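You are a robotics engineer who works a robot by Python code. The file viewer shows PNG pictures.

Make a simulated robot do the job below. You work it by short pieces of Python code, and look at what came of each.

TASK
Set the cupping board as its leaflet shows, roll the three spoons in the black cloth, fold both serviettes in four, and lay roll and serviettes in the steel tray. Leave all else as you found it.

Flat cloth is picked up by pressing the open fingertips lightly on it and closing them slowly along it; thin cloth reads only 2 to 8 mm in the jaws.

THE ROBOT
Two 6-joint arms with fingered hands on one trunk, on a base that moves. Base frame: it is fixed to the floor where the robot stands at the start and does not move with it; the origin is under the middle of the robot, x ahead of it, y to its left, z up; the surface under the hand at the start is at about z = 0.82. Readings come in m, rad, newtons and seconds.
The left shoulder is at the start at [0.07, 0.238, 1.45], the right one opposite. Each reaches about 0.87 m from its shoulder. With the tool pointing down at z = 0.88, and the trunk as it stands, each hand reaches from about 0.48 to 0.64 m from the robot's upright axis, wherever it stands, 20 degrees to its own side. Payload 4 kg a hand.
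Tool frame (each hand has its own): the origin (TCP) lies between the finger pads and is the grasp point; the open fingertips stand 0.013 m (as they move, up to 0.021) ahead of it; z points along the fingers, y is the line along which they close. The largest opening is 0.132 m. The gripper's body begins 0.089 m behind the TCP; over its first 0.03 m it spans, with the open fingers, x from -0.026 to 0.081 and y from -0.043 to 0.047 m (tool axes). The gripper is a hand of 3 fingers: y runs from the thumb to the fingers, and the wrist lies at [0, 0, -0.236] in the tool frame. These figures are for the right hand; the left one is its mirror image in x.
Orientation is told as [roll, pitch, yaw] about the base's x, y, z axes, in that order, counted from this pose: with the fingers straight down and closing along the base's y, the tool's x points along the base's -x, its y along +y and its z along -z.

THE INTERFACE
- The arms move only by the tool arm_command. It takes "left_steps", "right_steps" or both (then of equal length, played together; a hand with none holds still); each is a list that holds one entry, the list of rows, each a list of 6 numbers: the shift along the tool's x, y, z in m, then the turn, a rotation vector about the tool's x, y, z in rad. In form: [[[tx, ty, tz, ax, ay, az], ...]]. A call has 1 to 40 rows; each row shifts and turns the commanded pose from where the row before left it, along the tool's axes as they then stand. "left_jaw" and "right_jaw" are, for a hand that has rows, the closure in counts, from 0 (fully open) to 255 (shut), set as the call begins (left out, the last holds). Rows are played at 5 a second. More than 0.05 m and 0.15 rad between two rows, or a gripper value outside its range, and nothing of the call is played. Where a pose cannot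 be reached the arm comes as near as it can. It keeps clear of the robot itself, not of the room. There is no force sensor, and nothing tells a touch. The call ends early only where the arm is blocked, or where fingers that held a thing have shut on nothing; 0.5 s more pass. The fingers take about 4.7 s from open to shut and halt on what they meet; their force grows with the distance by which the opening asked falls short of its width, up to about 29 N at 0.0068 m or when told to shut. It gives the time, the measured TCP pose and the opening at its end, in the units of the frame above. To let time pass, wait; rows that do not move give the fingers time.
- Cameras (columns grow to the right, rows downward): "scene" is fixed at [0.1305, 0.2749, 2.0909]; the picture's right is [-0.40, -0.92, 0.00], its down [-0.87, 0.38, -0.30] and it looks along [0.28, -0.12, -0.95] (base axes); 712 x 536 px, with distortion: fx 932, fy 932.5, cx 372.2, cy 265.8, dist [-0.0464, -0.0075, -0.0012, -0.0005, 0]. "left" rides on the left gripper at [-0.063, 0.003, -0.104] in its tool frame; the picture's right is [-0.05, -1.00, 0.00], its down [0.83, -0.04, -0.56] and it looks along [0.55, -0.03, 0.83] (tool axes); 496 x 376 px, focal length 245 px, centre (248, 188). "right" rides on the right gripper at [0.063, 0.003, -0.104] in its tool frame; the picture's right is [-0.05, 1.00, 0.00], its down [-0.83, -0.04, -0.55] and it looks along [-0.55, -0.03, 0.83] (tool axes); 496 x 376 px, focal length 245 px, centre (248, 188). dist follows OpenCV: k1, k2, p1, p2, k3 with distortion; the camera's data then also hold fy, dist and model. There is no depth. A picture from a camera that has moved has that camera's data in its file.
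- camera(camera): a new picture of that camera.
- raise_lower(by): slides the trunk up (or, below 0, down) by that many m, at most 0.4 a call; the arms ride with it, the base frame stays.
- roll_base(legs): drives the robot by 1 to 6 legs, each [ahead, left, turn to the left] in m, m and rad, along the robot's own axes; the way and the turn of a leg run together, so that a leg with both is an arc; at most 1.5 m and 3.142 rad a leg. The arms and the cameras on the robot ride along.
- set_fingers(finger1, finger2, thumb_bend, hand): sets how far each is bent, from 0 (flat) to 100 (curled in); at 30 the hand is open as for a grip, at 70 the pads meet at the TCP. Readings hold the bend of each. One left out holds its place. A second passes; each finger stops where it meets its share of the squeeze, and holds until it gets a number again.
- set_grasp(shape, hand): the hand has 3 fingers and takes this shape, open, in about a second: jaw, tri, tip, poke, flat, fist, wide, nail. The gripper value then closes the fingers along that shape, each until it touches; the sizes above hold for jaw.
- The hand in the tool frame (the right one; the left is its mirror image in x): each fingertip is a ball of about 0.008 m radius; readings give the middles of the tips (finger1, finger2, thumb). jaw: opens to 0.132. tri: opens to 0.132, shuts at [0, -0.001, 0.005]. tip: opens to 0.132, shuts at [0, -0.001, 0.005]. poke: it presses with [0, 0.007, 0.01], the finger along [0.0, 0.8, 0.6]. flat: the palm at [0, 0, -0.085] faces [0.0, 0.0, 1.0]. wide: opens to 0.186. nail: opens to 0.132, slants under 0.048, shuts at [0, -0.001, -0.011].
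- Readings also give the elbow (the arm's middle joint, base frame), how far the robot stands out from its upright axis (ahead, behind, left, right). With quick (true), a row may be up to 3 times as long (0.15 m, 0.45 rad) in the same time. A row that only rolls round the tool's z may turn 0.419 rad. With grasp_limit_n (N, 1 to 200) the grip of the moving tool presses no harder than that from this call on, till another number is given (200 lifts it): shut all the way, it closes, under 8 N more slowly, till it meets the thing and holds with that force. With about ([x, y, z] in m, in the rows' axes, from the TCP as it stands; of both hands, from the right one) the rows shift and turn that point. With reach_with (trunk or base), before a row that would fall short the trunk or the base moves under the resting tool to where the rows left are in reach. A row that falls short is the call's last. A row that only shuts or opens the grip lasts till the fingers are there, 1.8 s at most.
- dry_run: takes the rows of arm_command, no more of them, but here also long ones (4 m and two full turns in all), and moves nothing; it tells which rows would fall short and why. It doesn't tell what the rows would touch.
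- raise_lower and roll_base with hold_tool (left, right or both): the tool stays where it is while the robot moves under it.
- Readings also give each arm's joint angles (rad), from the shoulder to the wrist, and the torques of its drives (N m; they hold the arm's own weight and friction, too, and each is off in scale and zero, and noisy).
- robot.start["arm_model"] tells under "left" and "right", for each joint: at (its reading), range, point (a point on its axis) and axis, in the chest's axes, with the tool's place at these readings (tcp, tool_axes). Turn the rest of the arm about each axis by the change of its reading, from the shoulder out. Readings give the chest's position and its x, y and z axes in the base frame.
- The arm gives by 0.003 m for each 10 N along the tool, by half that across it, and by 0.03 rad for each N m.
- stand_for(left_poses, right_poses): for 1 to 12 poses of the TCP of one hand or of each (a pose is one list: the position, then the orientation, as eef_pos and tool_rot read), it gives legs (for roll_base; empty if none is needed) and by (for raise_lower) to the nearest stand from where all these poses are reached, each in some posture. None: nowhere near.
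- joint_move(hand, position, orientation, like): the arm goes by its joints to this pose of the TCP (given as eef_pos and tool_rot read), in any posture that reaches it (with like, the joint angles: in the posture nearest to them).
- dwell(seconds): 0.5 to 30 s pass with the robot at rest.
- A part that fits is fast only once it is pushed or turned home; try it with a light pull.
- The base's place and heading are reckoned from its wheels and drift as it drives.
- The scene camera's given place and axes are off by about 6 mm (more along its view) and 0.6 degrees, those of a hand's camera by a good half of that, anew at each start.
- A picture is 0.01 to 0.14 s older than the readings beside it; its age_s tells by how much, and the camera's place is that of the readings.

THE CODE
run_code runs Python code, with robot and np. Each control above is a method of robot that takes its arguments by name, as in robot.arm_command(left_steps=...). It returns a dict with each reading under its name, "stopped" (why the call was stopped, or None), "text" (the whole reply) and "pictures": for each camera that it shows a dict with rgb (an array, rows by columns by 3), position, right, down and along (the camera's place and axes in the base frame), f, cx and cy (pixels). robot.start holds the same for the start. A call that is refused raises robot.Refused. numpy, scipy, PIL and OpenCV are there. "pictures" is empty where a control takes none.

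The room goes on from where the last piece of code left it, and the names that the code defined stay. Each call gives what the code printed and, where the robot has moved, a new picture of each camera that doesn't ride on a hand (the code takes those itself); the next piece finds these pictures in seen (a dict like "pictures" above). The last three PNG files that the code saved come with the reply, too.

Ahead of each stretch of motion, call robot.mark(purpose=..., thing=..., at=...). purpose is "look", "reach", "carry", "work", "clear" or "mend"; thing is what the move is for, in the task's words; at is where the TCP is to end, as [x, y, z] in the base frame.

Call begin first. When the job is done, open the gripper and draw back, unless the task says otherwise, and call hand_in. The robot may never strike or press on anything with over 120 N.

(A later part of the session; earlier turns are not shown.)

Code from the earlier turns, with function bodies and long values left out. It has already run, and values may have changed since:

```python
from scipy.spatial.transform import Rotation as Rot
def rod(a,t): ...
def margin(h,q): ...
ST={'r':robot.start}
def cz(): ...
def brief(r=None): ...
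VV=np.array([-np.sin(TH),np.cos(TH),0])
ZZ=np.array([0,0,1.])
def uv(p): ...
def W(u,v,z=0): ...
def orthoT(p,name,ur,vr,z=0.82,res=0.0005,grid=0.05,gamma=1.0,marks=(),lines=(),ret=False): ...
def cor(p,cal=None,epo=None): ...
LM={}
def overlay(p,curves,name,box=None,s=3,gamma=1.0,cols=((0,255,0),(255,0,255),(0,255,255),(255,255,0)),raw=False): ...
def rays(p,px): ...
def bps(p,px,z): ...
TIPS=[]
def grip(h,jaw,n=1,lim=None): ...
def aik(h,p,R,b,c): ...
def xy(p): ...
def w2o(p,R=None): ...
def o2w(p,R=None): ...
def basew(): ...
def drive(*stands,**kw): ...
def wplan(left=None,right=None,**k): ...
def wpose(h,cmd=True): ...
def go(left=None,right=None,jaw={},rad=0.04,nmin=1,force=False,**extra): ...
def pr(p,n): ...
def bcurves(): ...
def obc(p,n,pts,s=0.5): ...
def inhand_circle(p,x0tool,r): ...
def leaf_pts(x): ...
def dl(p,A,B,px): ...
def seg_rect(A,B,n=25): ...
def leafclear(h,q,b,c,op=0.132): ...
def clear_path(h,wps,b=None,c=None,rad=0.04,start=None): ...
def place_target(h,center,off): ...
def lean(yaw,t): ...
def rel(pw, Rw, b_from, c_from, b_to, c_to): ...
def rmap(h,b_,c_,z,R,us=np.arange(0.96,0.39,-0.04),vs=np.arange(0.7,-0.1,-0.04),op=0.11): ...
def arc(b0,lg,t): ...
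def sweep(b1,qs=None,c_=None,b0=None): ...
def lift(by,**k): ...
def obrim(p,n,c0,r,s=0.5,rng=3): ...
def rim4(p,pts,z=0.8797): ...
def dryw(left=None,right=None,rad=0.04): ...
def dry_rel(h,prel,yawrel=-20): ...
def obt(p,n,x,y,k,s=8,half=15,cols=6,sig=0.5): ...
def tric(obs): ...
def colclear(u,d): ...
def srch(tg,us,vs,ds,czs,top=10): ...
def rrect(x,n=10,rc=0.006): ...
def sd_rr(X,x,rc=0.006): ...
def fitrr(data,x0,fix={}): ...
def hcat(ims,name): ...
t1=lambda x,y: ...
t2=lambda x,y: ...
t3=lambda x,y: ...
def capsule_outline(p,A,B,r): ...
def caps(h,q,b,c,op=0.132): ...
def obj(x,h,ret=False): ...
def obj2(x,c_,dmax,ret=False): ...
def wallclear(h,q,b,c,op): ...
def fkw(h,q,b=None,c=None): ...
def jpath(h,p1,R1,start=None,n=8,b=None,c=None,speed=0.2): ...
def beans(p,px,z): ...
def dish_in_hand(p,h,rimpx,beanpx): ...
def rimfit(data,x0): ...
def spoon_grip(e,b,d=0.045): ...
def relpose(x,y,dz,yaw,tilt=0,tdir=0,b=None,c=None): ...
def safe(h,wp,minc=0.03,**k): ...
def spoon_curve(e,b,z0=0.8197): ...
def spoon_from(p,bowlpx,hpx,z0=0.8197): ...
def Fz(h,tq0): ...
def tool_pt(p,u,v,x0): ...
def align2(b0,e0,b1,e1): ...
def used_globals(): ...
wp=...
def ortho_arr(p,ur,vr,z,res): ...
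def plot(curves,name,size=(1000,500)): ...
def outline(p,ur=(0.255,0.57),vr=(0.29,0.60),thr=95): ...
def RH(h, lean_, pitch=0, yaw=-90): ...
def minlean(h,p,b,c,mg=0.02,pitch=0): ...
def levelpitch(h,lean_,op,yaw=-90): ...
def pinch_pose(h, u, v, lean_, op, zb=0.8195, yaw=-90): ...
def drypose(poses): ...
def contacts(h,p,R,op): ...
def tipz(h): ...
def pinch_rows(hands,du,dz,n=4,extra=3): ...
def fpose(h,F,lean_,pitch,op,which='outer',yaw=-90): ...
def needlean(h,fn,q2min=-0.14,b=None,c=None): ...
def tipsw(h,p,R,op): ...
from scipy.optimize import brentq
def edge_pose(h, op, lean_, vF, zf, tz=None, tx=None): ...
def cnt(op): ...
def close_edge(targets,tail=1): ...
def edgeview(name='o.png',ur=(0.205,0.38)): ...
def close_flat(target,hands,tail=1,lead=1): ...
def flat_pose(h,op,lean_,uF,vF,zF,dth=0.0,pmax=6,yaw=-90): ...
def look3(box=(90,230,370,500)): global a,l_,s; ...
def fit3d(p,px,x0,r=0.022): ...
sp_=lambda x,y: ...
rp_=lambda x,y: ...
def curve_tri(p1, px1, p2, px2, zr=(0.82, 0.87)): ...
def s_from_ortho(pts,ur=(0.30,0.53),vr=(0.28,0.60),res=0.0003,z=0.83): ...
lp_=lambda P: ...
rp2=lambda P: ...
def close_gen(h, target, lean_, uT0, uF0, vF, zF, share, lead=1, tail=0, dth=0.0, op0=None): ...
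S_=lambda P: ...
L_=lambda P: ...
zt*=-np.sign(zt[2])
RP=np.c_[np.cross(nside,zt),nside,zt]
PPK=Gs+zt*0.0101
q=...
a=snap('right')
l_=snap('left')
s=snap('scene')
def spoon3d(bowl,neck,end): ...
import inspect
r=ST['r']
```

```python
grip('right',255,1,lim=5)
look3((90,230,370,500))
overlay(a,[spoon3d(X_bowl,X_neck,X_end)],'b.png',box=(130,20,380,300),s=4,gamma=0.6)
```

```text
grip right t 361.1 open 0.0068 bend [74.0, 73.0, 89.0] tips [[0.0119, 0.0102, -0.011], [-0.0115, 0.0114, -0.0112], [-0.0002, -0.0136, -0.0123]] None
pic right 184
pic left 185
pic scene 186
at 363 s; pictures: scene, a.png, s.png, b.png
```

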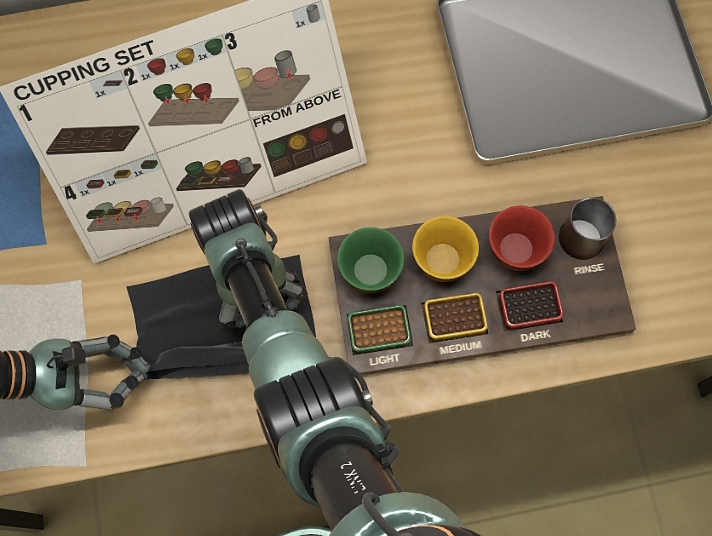

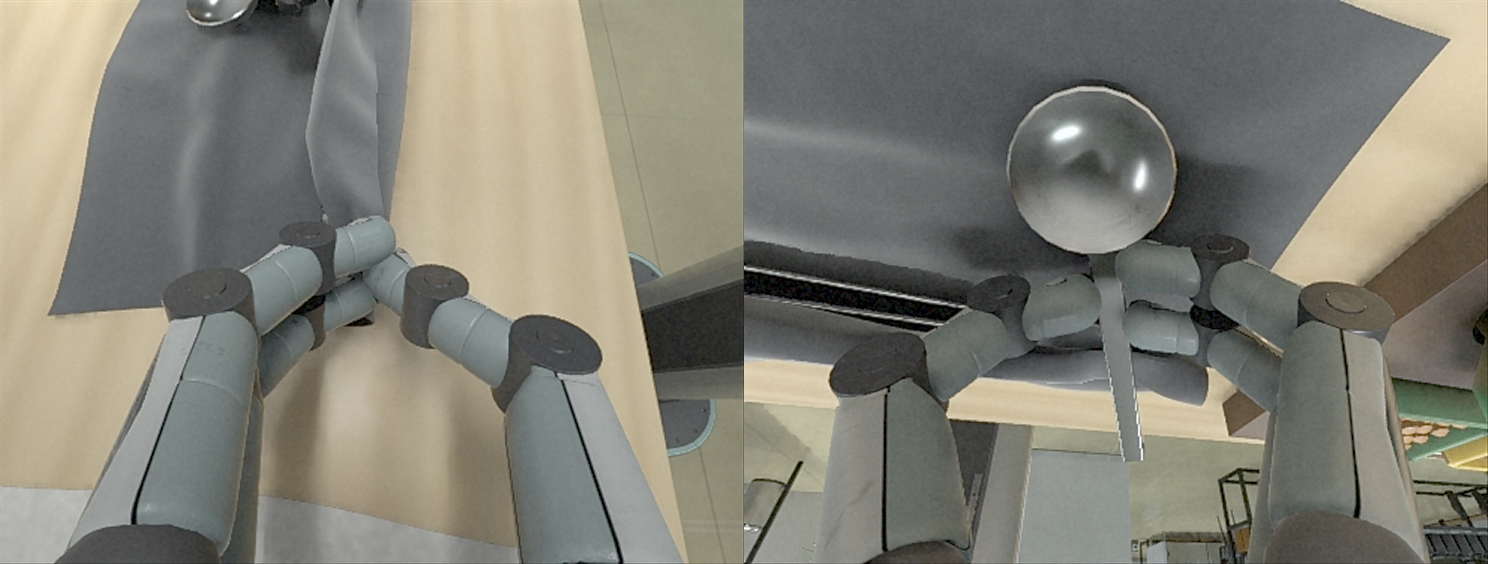

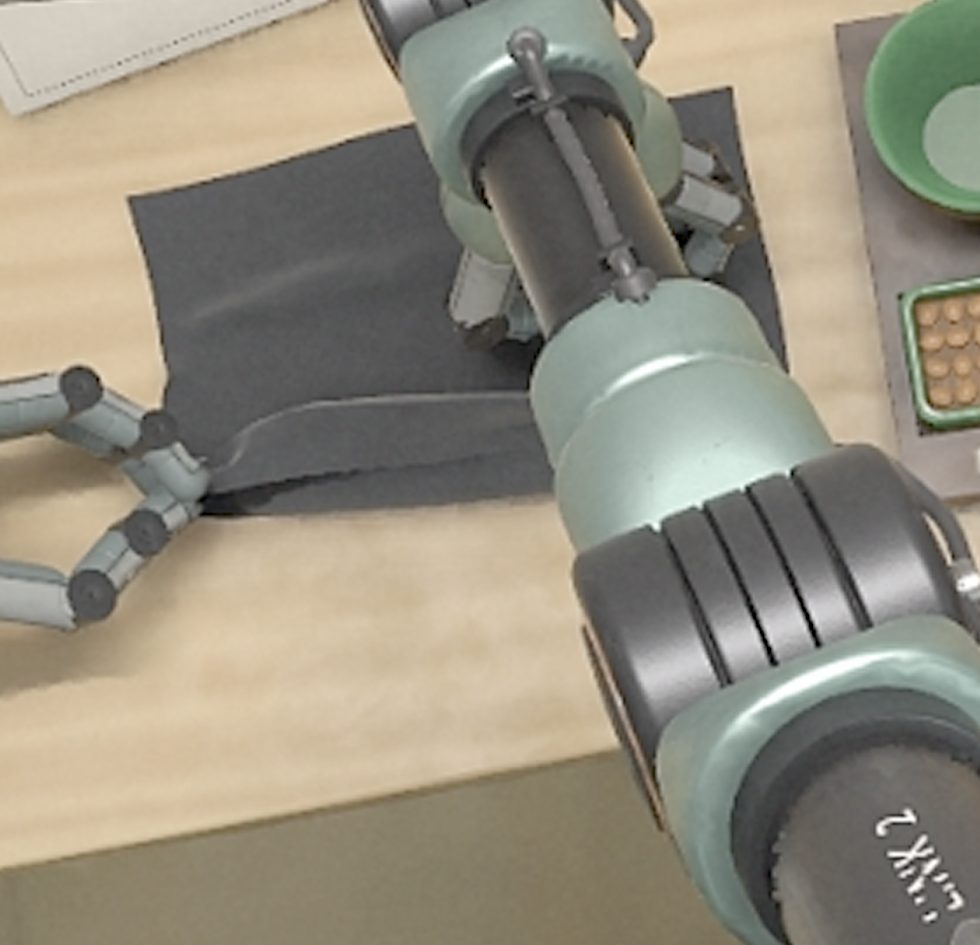

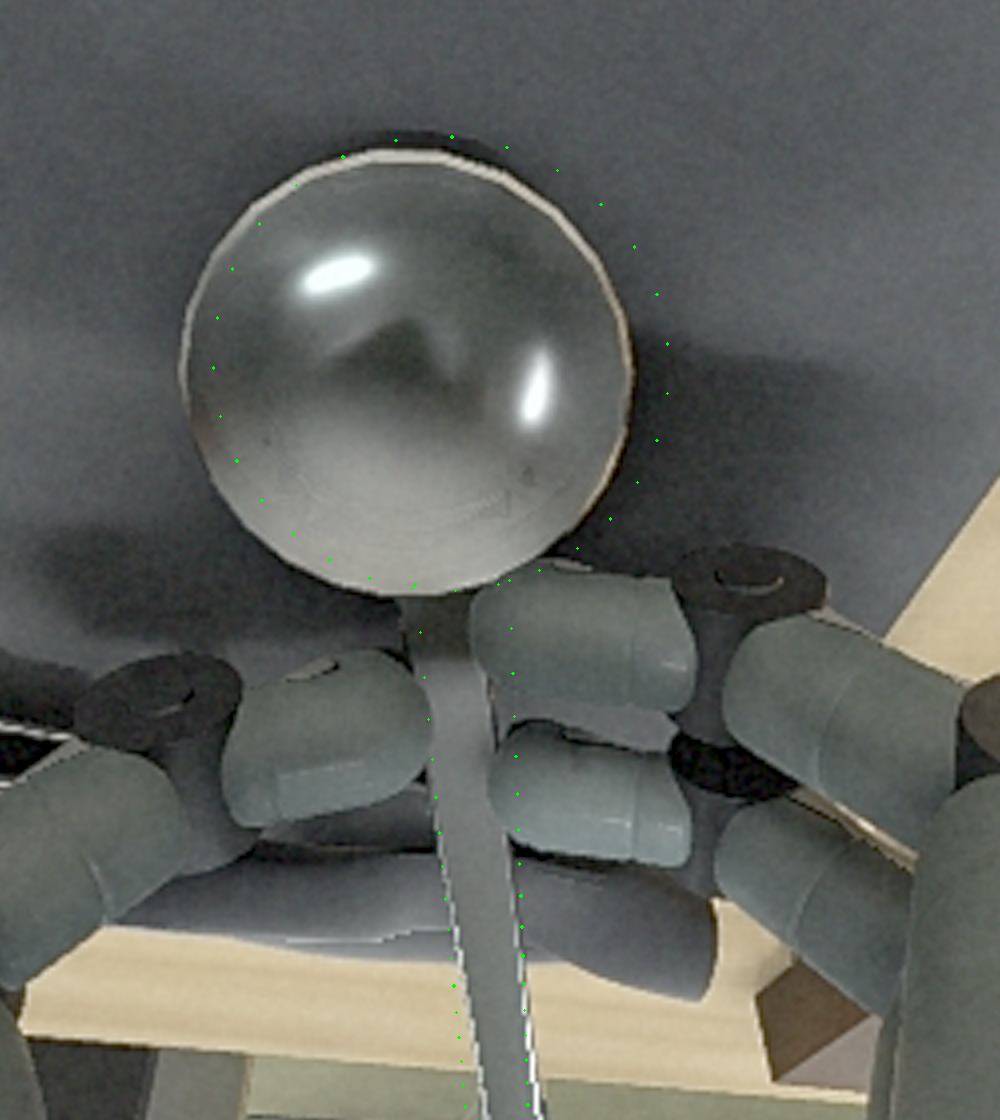

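```python
P1=PPK+ZZ*0.055
robot.mark(purpose='mend',thing='spoon',at=P1.tolist())
go(right=[(PPK+ZZ*0.02,RP,0.04),(P1,RP,0.07)])
look3((90,230,370,500))
overlay(a,[],'b.png',box=(0,20,400,300),s=3.5,gamma=0.5)
```

```text
right at [0.4784 0.3078 0.8867] err mm [-0.9  1.3  1. ] deg 0.13 open 0.0044 bend [74.0, 74.0, 88.0] cz 1.4794
pic right 187
pic left 188
pic scene 189
at 365 s; pictures: scene, a.png, s.png, b.png
```

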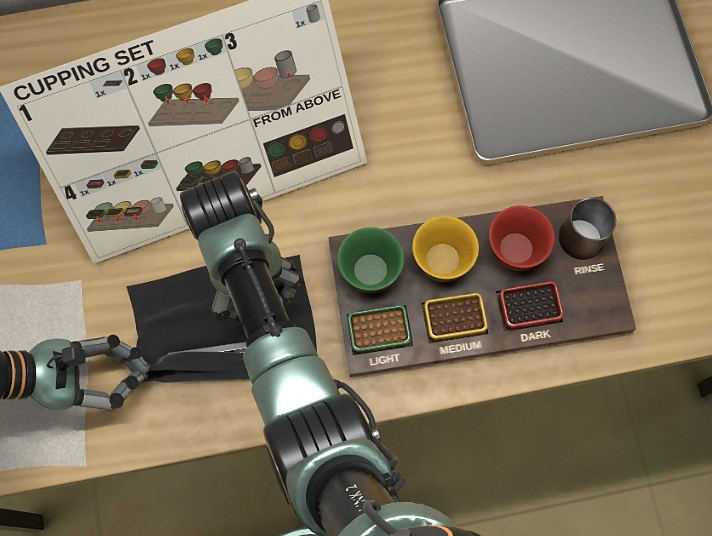

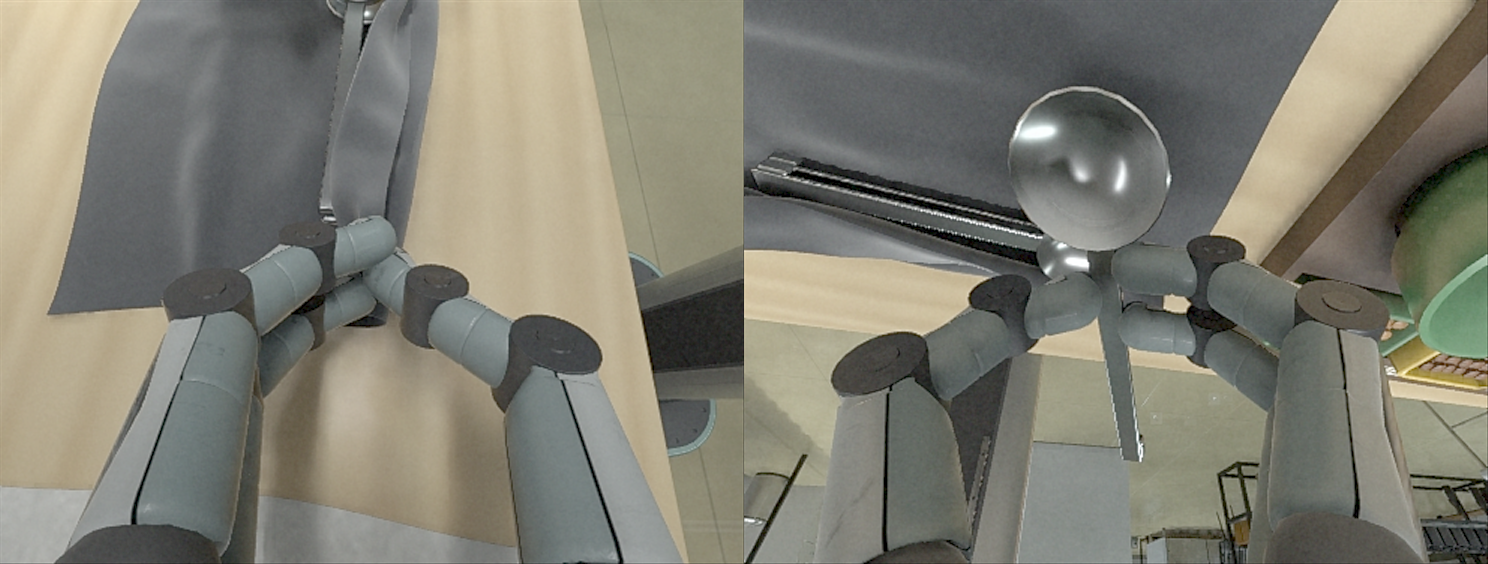

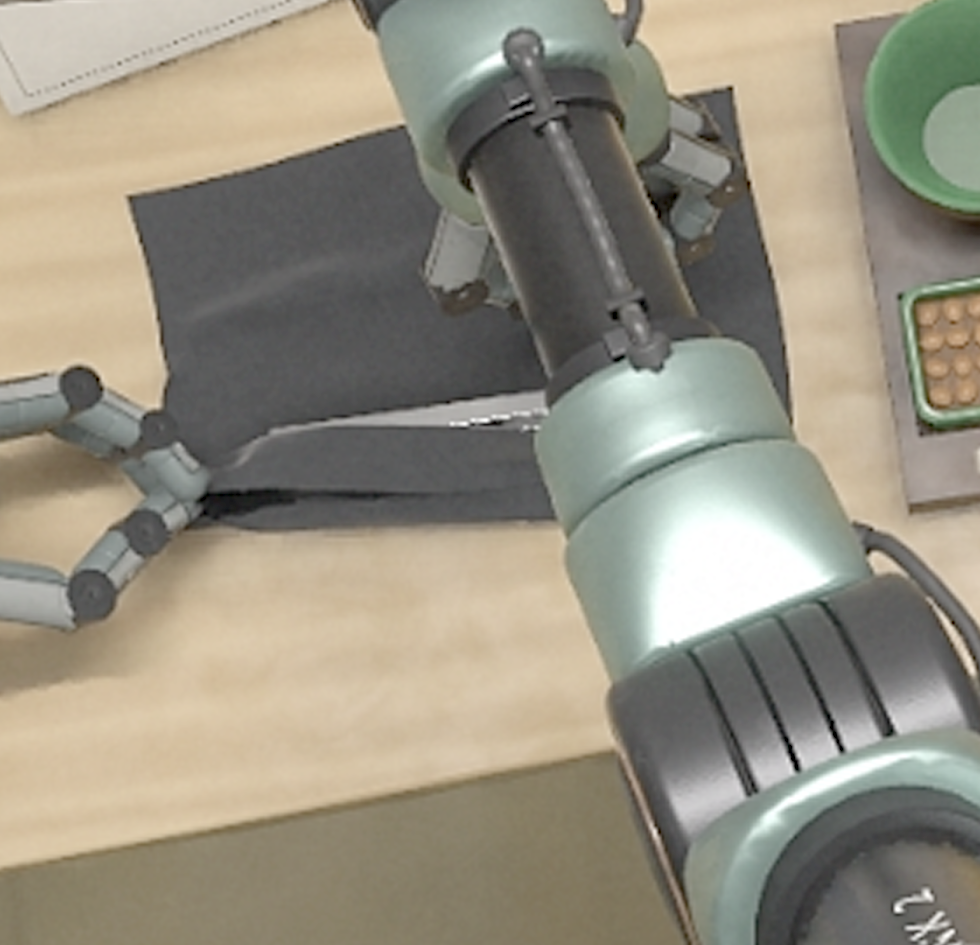

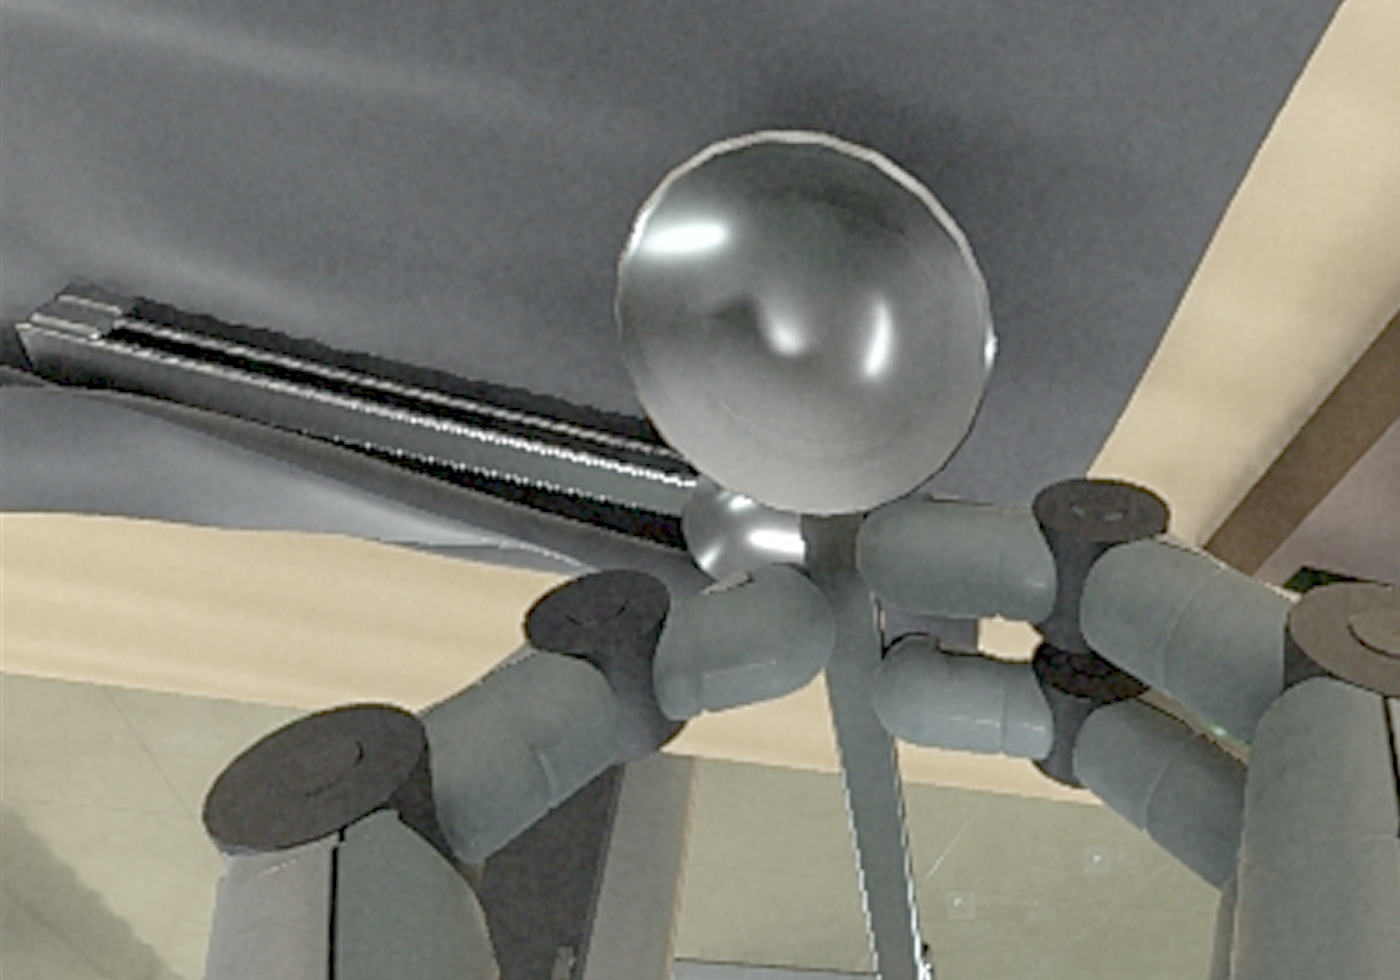

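```python
overlay(l_,[],'a.png',box=(170,0,330,230),s=5,gamma=0.55)
orthoT(cor(s),'s.png',(0.30,0.54),(0.29,0.60),z=0.835,res=0.00025,grid=0.01,gamma=0.6)
overlay(a,[],'b.png',box=(160,45,300,320),s=4.5,gamma=0.6)
```

```text
at 365 s; pictures: a.png, s.png, b.png
```

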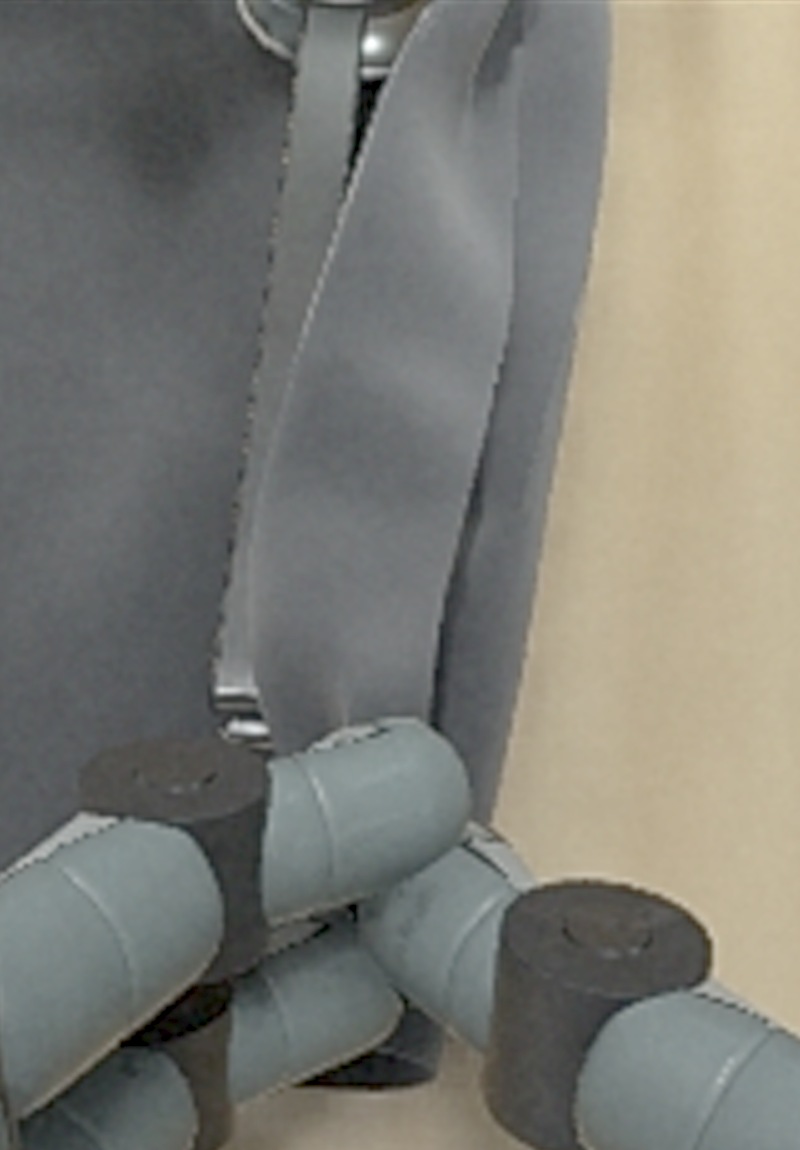

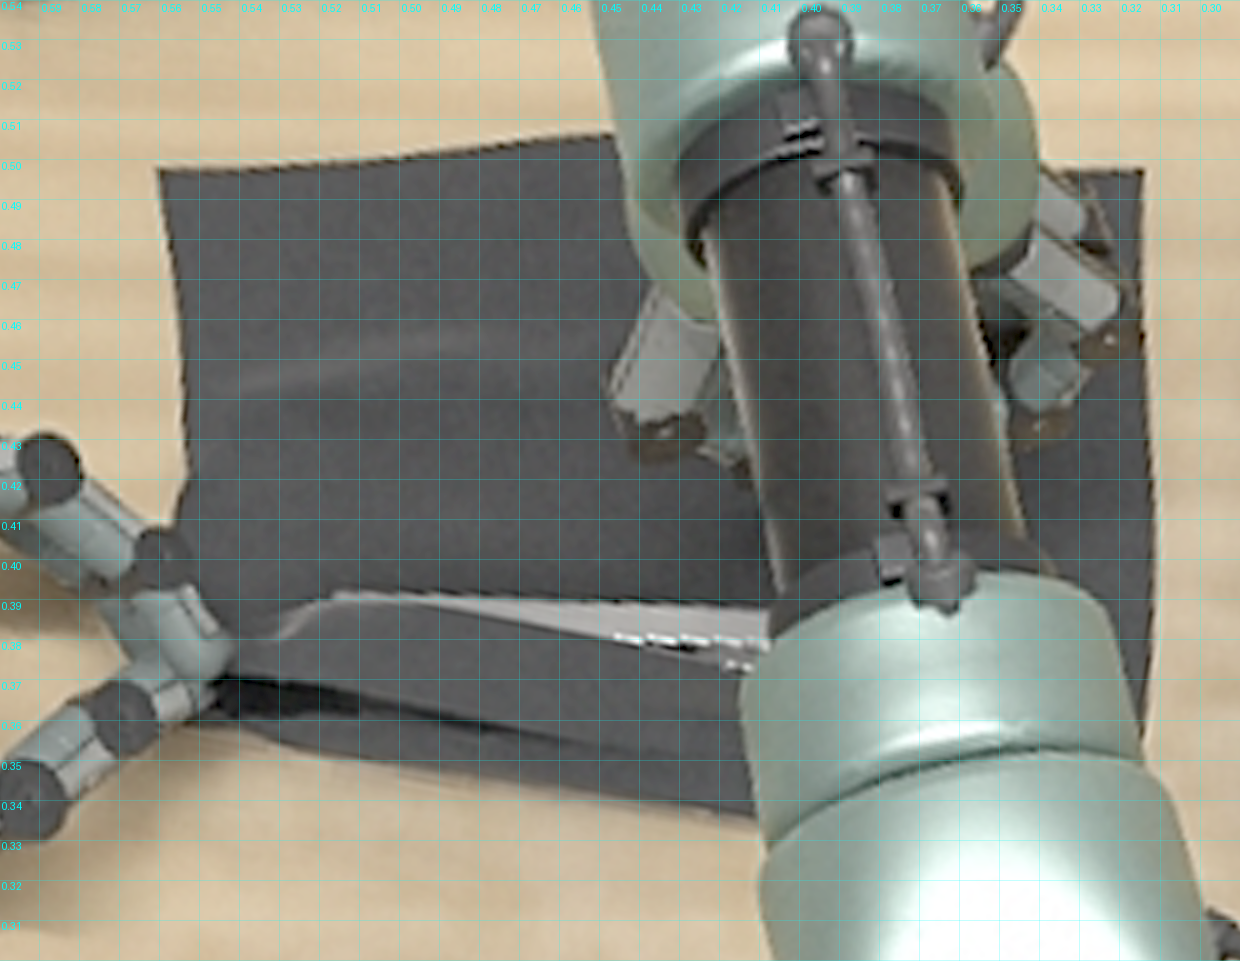

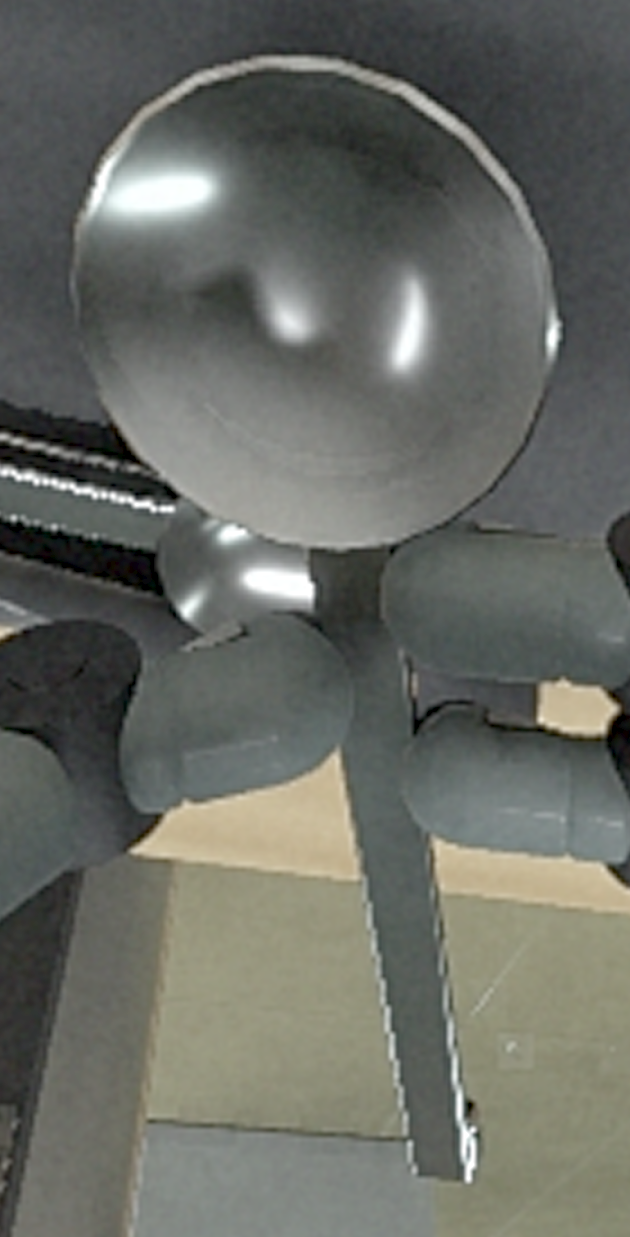

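```python
pts=np.array([(300,56),(200,70),(120,135),(85,210),(72,285),(85,365),(125,445),(185,505),(260,540),(340,548),(420,535),(490,490),(540,410),(561,335),(550,255),(510,175),(440,105),(370,66)])/4.5+[160,45]
pw,Rw=wpose('right')
for x0 in ([0.3,0.0],[-0.3,0.],[0,0.3],[0,-0.3],[-0.25,-0.4],[-0.25,0.4]):
    x,e=fit3d(a,pts,np.r_[X_bowl+ZZ*0.055,x0])
    n=np.array([x[3],x[4],1]); n/=np.linalg.norm(n)
    print('tool c',((x[:3]-pw)@Rw).round(4),'n tool',(n@Rw).round(3),'err %.1f'%e)
print('before',((X_bowl-PPK)@RP).round(4),((X_neck-PPK)@RP).round(4),((X_end-PPK)@RP).round(4))
# handle ends of the stack: left cam and right cam
e1=tric([(l_,170+235/5,690/5),(a,0+45/3.5,20+328/3.5)]); print(e1)
```

```text
tool c [ 0.0371 -0.0059 -0.0082] n tool [ 0.026 -0.129 -0.991] err 1.2
tool c [ 0.0371 -0.0059 -0.0082] n tool [ 0.026 -0.129 -0.991] err 1.2
tool c [ 0.0371 -0.0059 -0.0082] n tool [ 0.026 -0.129 -0.991] err 1.2
tool c [ 0.0371 -0.0059 -0.0082] n tool [ 0.026 -0.129 -0.991] err 1.2
tool c [ 0.0371 -0.0059 -0.0082] n tool [ 0.026 -0.129 -0.991] err 1.2
tool c [ 0.0371 -0.0059 -0.0082] n tool [ 0.026 -0.129 -0.991] err 1.2
before [ 0.0391 -0.0008 -0.011 ] [ 0.0175  0.     -0.0101] [-0.1001  0.     -0.0101]
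(array([0.4918, 0.4163, 0.834 ]), [np.float64(0.0001), np.float64(0.0001)])
at 365 s; pictures: none, as the robot has not moved
```

```python
for k,v in LM.items(): print(k, uv(v).round(4), round(v[2],4))
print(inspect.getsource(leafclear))
pw,Rw=wpose('right')
Bt=np.array([0.0371,-0.0059,-0.0082])
o,rr=rays(a,np.array([[445/4.5+160,1178/4.5+45]])); o_t=(o-pw)@Rw; r_t=rr[0]@Rw; r_t/=np.linalg.norm(r_t)
f=lambda t:np.linalg.norm(o_t+t*r_t-Bt)-0.139
Et=o_t+brentq(f,0.1,0.3)*r_t; print('end tool',Et)
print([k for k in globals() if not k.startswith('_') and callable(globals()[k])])
```

```text
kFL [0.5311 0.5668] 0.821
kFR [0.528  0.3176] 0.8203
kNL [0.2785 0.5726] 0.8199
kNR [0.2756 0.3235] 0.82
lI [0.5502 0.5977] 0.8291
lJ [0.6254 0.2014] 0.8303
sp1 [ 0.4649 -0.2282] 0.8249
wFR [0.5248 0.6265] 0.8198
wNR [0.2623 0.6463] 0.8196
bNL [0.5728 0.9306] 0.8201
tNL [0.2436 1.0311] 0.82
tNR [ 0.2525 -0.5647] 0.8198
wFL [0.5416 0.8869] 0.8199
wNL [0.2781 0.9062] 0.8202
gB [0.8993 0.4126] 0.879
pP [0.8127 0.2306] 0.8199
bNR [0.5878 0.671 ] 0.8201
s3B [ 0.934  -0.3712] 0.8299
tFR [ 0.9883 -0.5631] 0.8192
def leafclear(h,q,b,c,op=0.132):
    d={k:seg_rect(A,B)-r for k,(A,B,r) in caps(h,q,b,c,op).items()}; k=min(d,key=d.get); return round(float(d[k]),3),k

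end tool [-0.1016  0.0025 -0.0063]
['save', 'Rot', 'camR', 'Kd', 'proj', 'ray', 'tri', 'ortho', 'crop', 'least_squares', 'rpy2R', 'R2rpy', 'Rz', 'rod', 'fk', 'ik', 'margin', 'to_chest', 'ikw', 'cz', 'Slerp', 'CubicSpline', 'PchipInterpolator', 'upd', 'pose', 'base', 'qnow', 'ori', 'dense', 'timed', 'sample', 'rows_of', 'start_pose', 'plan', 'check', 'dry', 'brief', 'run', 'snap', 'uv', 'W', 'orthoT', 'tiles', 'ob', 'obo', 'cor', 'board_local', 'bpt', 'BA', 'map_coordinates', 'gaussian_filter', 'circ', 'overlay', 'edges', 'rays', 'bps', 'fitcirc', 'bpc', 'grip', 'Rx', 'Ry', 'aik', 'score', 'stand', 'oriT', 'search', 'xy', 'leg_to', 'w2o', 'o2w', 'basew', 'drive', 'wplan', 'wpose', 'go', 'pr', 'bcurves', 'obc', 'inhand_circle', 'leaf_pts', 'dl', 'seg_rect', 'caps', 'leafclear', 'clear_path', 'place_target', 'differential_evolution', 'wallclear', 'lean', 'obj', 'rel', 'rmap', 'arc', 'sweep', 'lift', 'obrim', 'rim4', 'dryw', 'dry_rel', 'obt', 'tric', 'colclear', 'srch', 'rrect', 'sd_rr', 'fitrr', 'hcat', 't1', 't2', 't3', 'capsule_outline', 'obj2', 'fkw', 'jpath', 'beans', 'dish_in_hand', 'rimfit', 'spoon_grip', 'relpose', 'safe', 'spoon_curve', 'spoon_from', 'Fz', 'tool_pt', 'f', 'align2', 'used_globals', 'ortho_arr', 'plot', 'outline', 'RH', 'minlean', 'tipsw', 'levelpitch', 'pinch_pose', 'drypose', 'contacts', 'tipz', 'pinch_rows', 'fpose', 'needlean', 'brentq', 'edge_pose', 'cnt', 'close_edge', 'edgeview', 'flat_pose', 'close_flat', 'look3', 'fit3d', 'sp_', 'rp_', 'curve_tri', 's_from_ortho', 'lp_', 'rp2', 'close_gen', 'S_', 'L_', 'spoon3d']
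at 365 s; pictures: none, as the robot has not moved
```

```python
def toolpt(p,h,px,x):
    pw,Rw=wpose(h); o,rr=rays(p,np.array([px],float)); o_t=(o-pw)@Rw; r_t=rr[0]@Rw; return o_t+r_t*(x-o_t[0])/r_t[0]
print('thumb knuckle',toolpt(a,'right',(597/3.5,20+613/3.5),0.011).round(4),'next',toolpt(a,'right',(313/3.5,20+772/3.5),0.012).round(4))
print('finger knuckle',toolpt(a,'right',(1100/3.5,20+510/3.5),0.023).round(4))
print('thumb tip',toolpt(a,'right',(780/3.5,20+620/3.5),0.0).round(4))
print(uv(np.array([0.4918,0.4163,0.834])))
for v_ in (0.44,0.45,0.46):
    print(v_,needlean('right',lambda l:(W(0.42,v_,0.822),RH('right',l,0)))[0])
R_=RH('right',10,0); print([ (uv(R_[:,i]).round(3),R_[2,i].round(3)) for i in range(3)])
```

```text
thumb knuckle [ 0.011  -0.0317 -0.0227] next [ 0.012  -0.0516 -0.0484]
finger knuckle [ 0.023   0.026  -0.0247]
thumb tip [ 0.     -0.0122 -0.0104]
[0.3894 0.5134]
0.44 7.5
0.45 10.0
0.46 12.0
[(array([-0.   ,  0.985]), np.float64(0.174)), (array([1., 0.]), np.float64(0.0)), (array([-0.   ,  0.174]), np.float64(-0.985))]
at 365 s; pictures: none, as the robot has not moved
```

```python
def Rplace(l,pi,dy):
    return rod(ZZ,np.radians(dy))@RH('right',l,pi)
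for dy in (0,2,3,4):
    R_=Rplace(11,20,dy); print(dy,uv(R_@(Et-Bt)).round(4),(R_@(Et-Bt))[2].round(4))
RPL=Rplace(11,20,-3.0); print(uv(RPL@(Et-Bt)))
Gt=Bt+(Et-Bt)*0.0371/0.1387
PPL=W(0.4145,0.456,0.845)-RPL@Gt
print('TCP',uv(PPL),PPL[2],'bowl',uv(PPL+RPL@Bt),(PPL+RPL@Bt)[2],'end',uv(PPL+RPL@Et),(PPL+RPL@Et)[2])
q=aik('right',PPL,RPL,basew(),cz()); print(q, margin('right',q))
wp=[(P1+ZZ*0.006+VV*0.02,Rot.from_rotvec(Rot.from_matrix(RPL@RP.T).as_rotvec()*0.3).as_matrix()@RP,0.1),(PPL+ZZ*0.035,RPL,0.1)]
safe('right',wp,0.02,op=0.02)
```

```text
0 [-0.0018 -0.1358] -0.0295
2 [ 0.0029 -0.1358] -0.0295
3 [ 0.0053 -0.1357] -0.0295
4 [ 0.0076 -0.1356] -0.0295
[-0.0089 -0.1355]
TCP [0.4154 0.4574] 0.836660672552316 bowl [0.4169 0.4923] 0.8528945964903414 end [0.4079 0.3567] 0.8233802964038087
Traceback (most recent call last):
  File "code197", line 9, in <module>
    q=aik('right',PPL,RPL,basew(),cz()); print(q, margin('right',q))
                                                  ~~~~~~^^^^^^^^^^^
  File "code4", line 39, in margin
    rg=MD[h]['rg']; return np.minimum(q-rg[:,0],rg[:,1]-q)[JI]
                                      ~^~~~~~~~
TypeError: unsupported operand type(s) for -: 'NoneType' and 'float'
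at 365 s; pictures: none, as the robot has not moved
```

```python
def ppl(l,pi,dy,zg=0.845,u=0.4145,v=0.456):
    R_=Rplace(l,pi,dy); return W(u,v,zg)-R_@Gt,R_
for c_ in (1.479,1.45,1.42):
  for pi in (0,5,10,15,20):
    l,q=needlean('right',lambda l:ppl(l,pi,0),c=c_); print(c_,pi,l,None if q is None else q.round(2))
```

```text
1.479 0 12.5 [ 0.29 -0.14  0.    0.99  0.09 -1.24  0.18]
1.479 5 10.5 [ 0.38 -0.14  0.    0.86  0.07 -1.29  0.21]
1.479 10 8.5 [ 0.49 -0.14  0.    0.68  0.07 -1.31  0.24]
1.479 15 6.0 [ 0.71 -0.14  0.    0.27  0.07 -1.22  0.26]
1.479 20 None None
1.45 0 14.0 [ 0.25 -0.14  0.    1.14  0.11 -1.35  0.18]
1.45 5 12.0 [ 0.33 -0.14  0.    1.03  0.09 -1.41  0.21]
1.45 10 10.0 [ 0.42 -0.14  0.    0.89  0.09 -1.45  0.24]
1.45 15 8.0 [ 0.53 -0.14  0.    0.7   0.08 -1.46  0.25]
1.45 20 5.0 [ 0.77 -0.14  0.    0.25  0.08 -1.34  0.27]
1.42 0 15.5 [ 0.22 -0.14  0.    1.27  0.13 -1.44  0.18]
1.42 5 13.5 [ 0.3  -0.14  0.    1.17  0.12 -1.51  0.21]
1.42 10 11.5 [ 0.38 -0.14  0.    1.05  0.11 -1.56  0.24]
1.42 15 9.5 [ 0.47 -0.14  0.    0.9   0.1  -1.59  0.26]
1.42 20 7.0 [ 0.59 -0.14  0.    0.69  0.09 -1.59  0.27]
at 365 s; pictures: none, as the robot has not moved
```

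```python
PPL,RPL=ppl(8,13.5,1.0,zg=0.839,u=0.416)
print('TCP',uv(PPL),PPL[2],'bowl',uv(PPL+RPL@Bt),(PPL+RPL@Bt)[2],'end',uv(PPL+RPL@Et),(PPL+RPL@Et)[2])
q=aik('right',PPL,RPL,basew(),cz()); print(q, margin('right',q))
wp=[(P1+ZZ*0.002+VV*0.025,Rot.from_rotvec(Rot.from_matrix(RPL@RP.T).as_rotvec()*0.4).as_matrix()@RP,0.08),(PPL+ZZ*0.032,RPL,0.08)]
safe('right',wp,0.02,op=0.02)
robot.mark(purpose='mend',thing='spoon',at=PPL.tolist())
go(right=wp,nmin=14)
look3((90,230,370,500))
pw,Rw=wpose('right'); print('bowl',uv(pw+Rw@Bt),(pw+Rw@Bt)[2])
overlay(a,[spoon3d(pw+Rw@Bt,pw+Rw@(Bt+(Et-Bt)*0.022/0.139),pw+Rw@Et)],'b.png',box=(100,0,420,330),s=3.5,gamma=0.55)
```

```text
TCP [0.4178 0.4571] 0.8307467647279357 bowl [0.4145 0.4927] 0.8450405878632029 end [0.4201 0.3556] 0.822457581485137
[ 0.6802 -0.1289  0.      0.3161  0.0997 -1.199   0.2161] [1.8322 0.0461 0.2812 2.7626 0.8081 2.7859]
right rows 13 margin 0.03 leaflet (0.08, 'f1', [0.418, 0.457])
  right at [0.4952 0.3929 0.8631] err mm [0.2 1.  0.4] deg 0.21 open 0.002 bend [74.0, 74.0, 88.0] cz 1.4794
pic right 190
pic left 191
pic scene 192
bowl [0.4145 0.4927] 0.8770405878632027
at 368 s; pictures: scene, a.png, s.png, b.png
```

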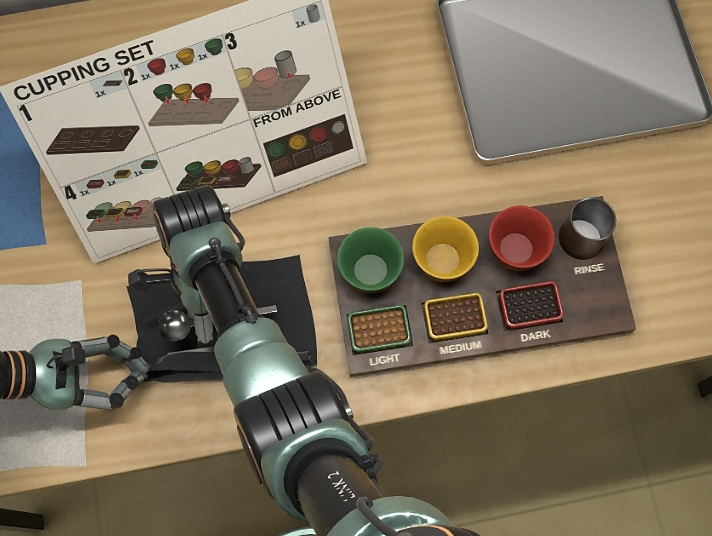

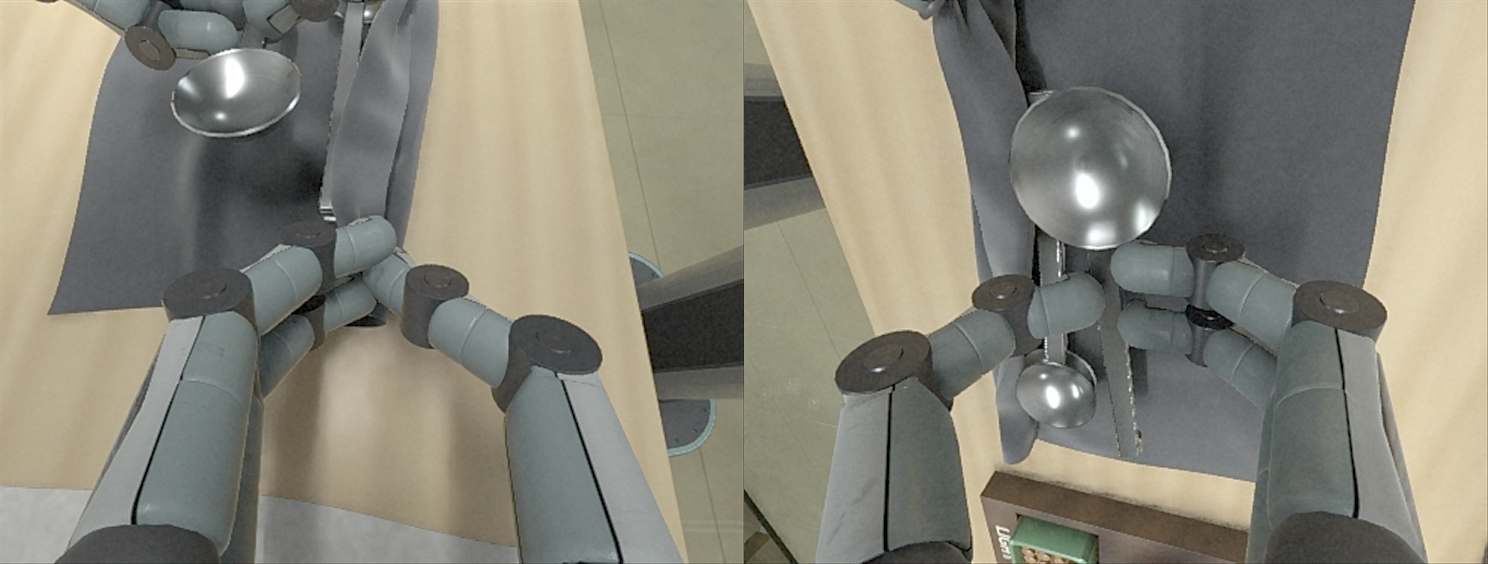

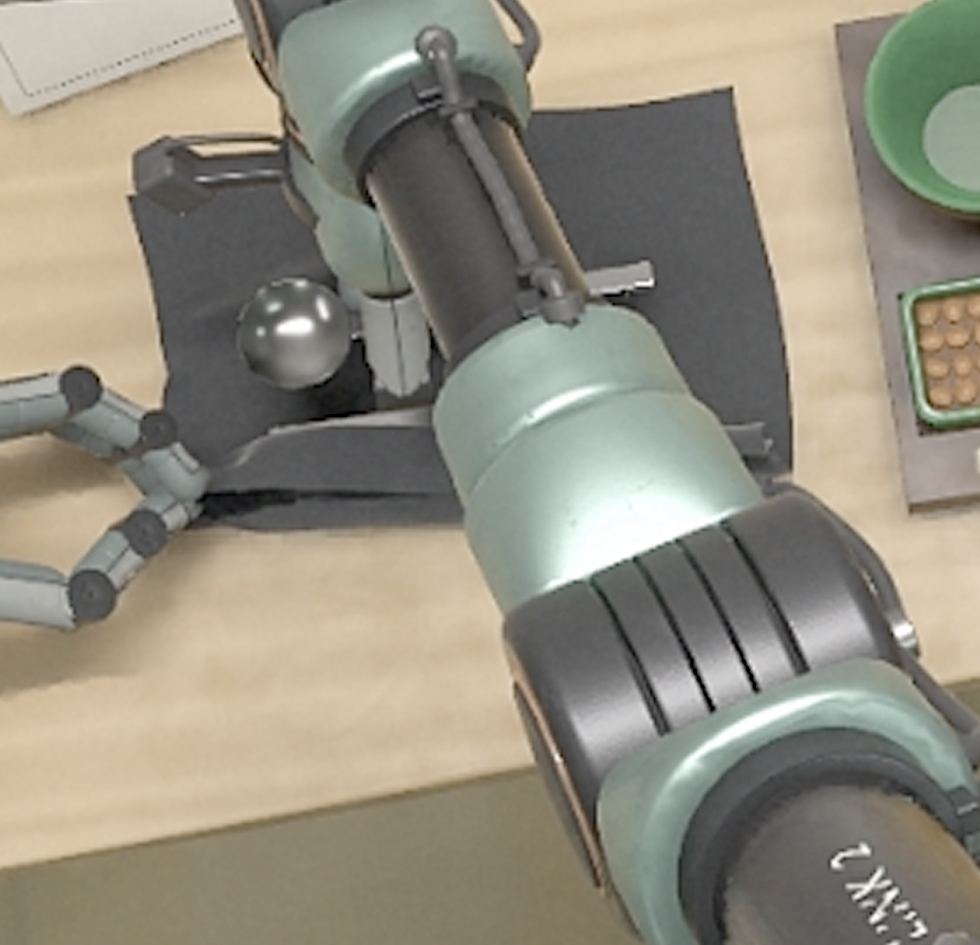

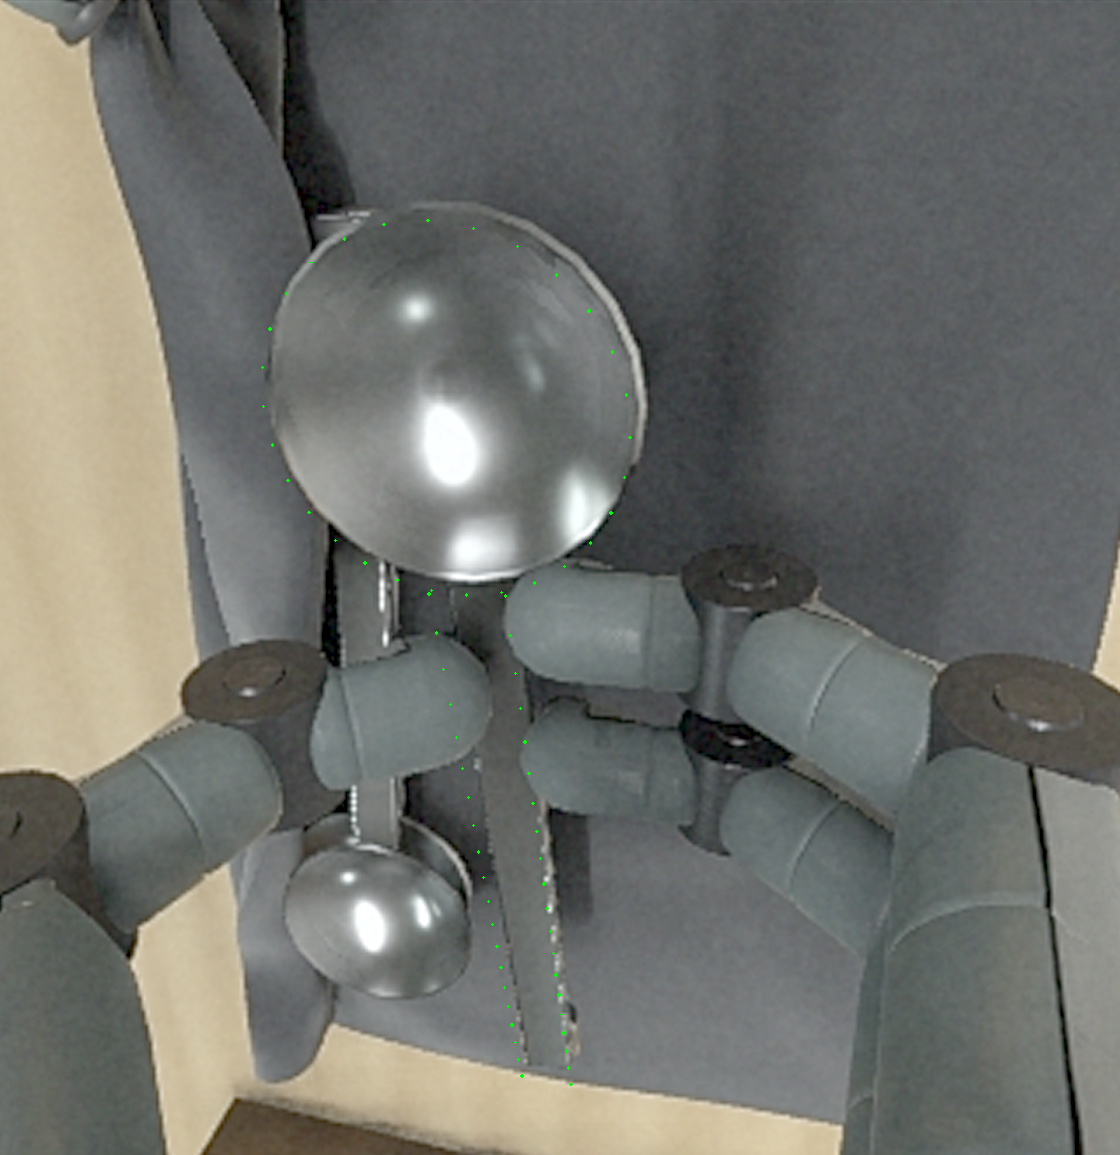

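```python
pts=np.array([(286,912),(300,868),(335,847),(380,846),(425,865),(460,900),(470,940),(455,978),(410,998),(360,991),(315,962),(293,935)])/3.5+[100,0]
for x0 in ([0,0],[0.3,0],[-0.3,0],[0,-0.8]):
    x,e=fit3d(a,pts,np.r_[W(0.3835,0.378,0.842),x0]); print(uv(x[:3]),x[2].round(4),'n',uv(np.array([x[3],x[4],0])).round(2),round(e,1))
print('handles',[uv(p).round(4) for p in bps(a,np.array([(338,580),(385,580),(360,830),(398,830),(316,215),(372,212)])/3.5+[100,0],0.840)])
pts=np.array([(271,370),(285,290),(335,232),(410,203),(490,206),(570,252),(630,330),(646,410),(625,490),(575,552),(480,581),(400,568),(330,522),(285,450)])/3.5+[100,0]
x,e=fit3d(a,pts,np.r_[pw+Rw@Bt,0,0]); n=np.array([x[3],x[4],1]); n/=np.linalg.norm(n); print('held',((x[:3]-pw)@Rw).round(4),(n@Rw).round(2),e)
# left camera view of the held bowl
pts2=np.array([(171,103),(182,75),(215,54),(255,48),(288,58),(300,82),(288,110),(255,130),(215,137),(183,126)])/1.5
x2,e=fit3d(l_,pts2,np.r_[pw+Rw@Bt,0,0]); print('left cam',uv(x2[:3]),x2[2],uv(np.array([x2[3],x2[4],0])).round(2),e,'right cam',uv(x[:3]),x[2],uv(np.array([x[3],x[4],0])).round(2))
overlay(a,[],'b.png',box=(150,200,290,330),s=8,gamma=0.55)
```

```text
[0.377  0.3728] 0.8364 n [0.06 0.04] 1.2
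[0.377  0.3728] 0.8364 n [0.06 0.04] 1.2
[0.377  0.3728] 0.8364 n [0.06 0.04] 1.2
[0.377  0.3728] 0.8364 n [0.06 0.04] 1.2
handles [array([0.3802, 0.4582]), array([0.3893, 0.4588]), array([0.3778, 0.4023]), array([0.3864, 0.4036]), array([0.3843, 0.5165]), array([0.3933, 0.5166])]
held [ 0.0388 -0.0044 -0.0076] [-0.   -0.16 -0.99] 1.0304448993883841
left cam [0.4173 0.494 ] 0.8771673251819205 [ 0.09 -0.14] 0.7362531710851037 right cam [0.4159 0.4945] 0.8763338866778231 [ 0.07 -0.14]
at 368 s; pictures: b.png
```

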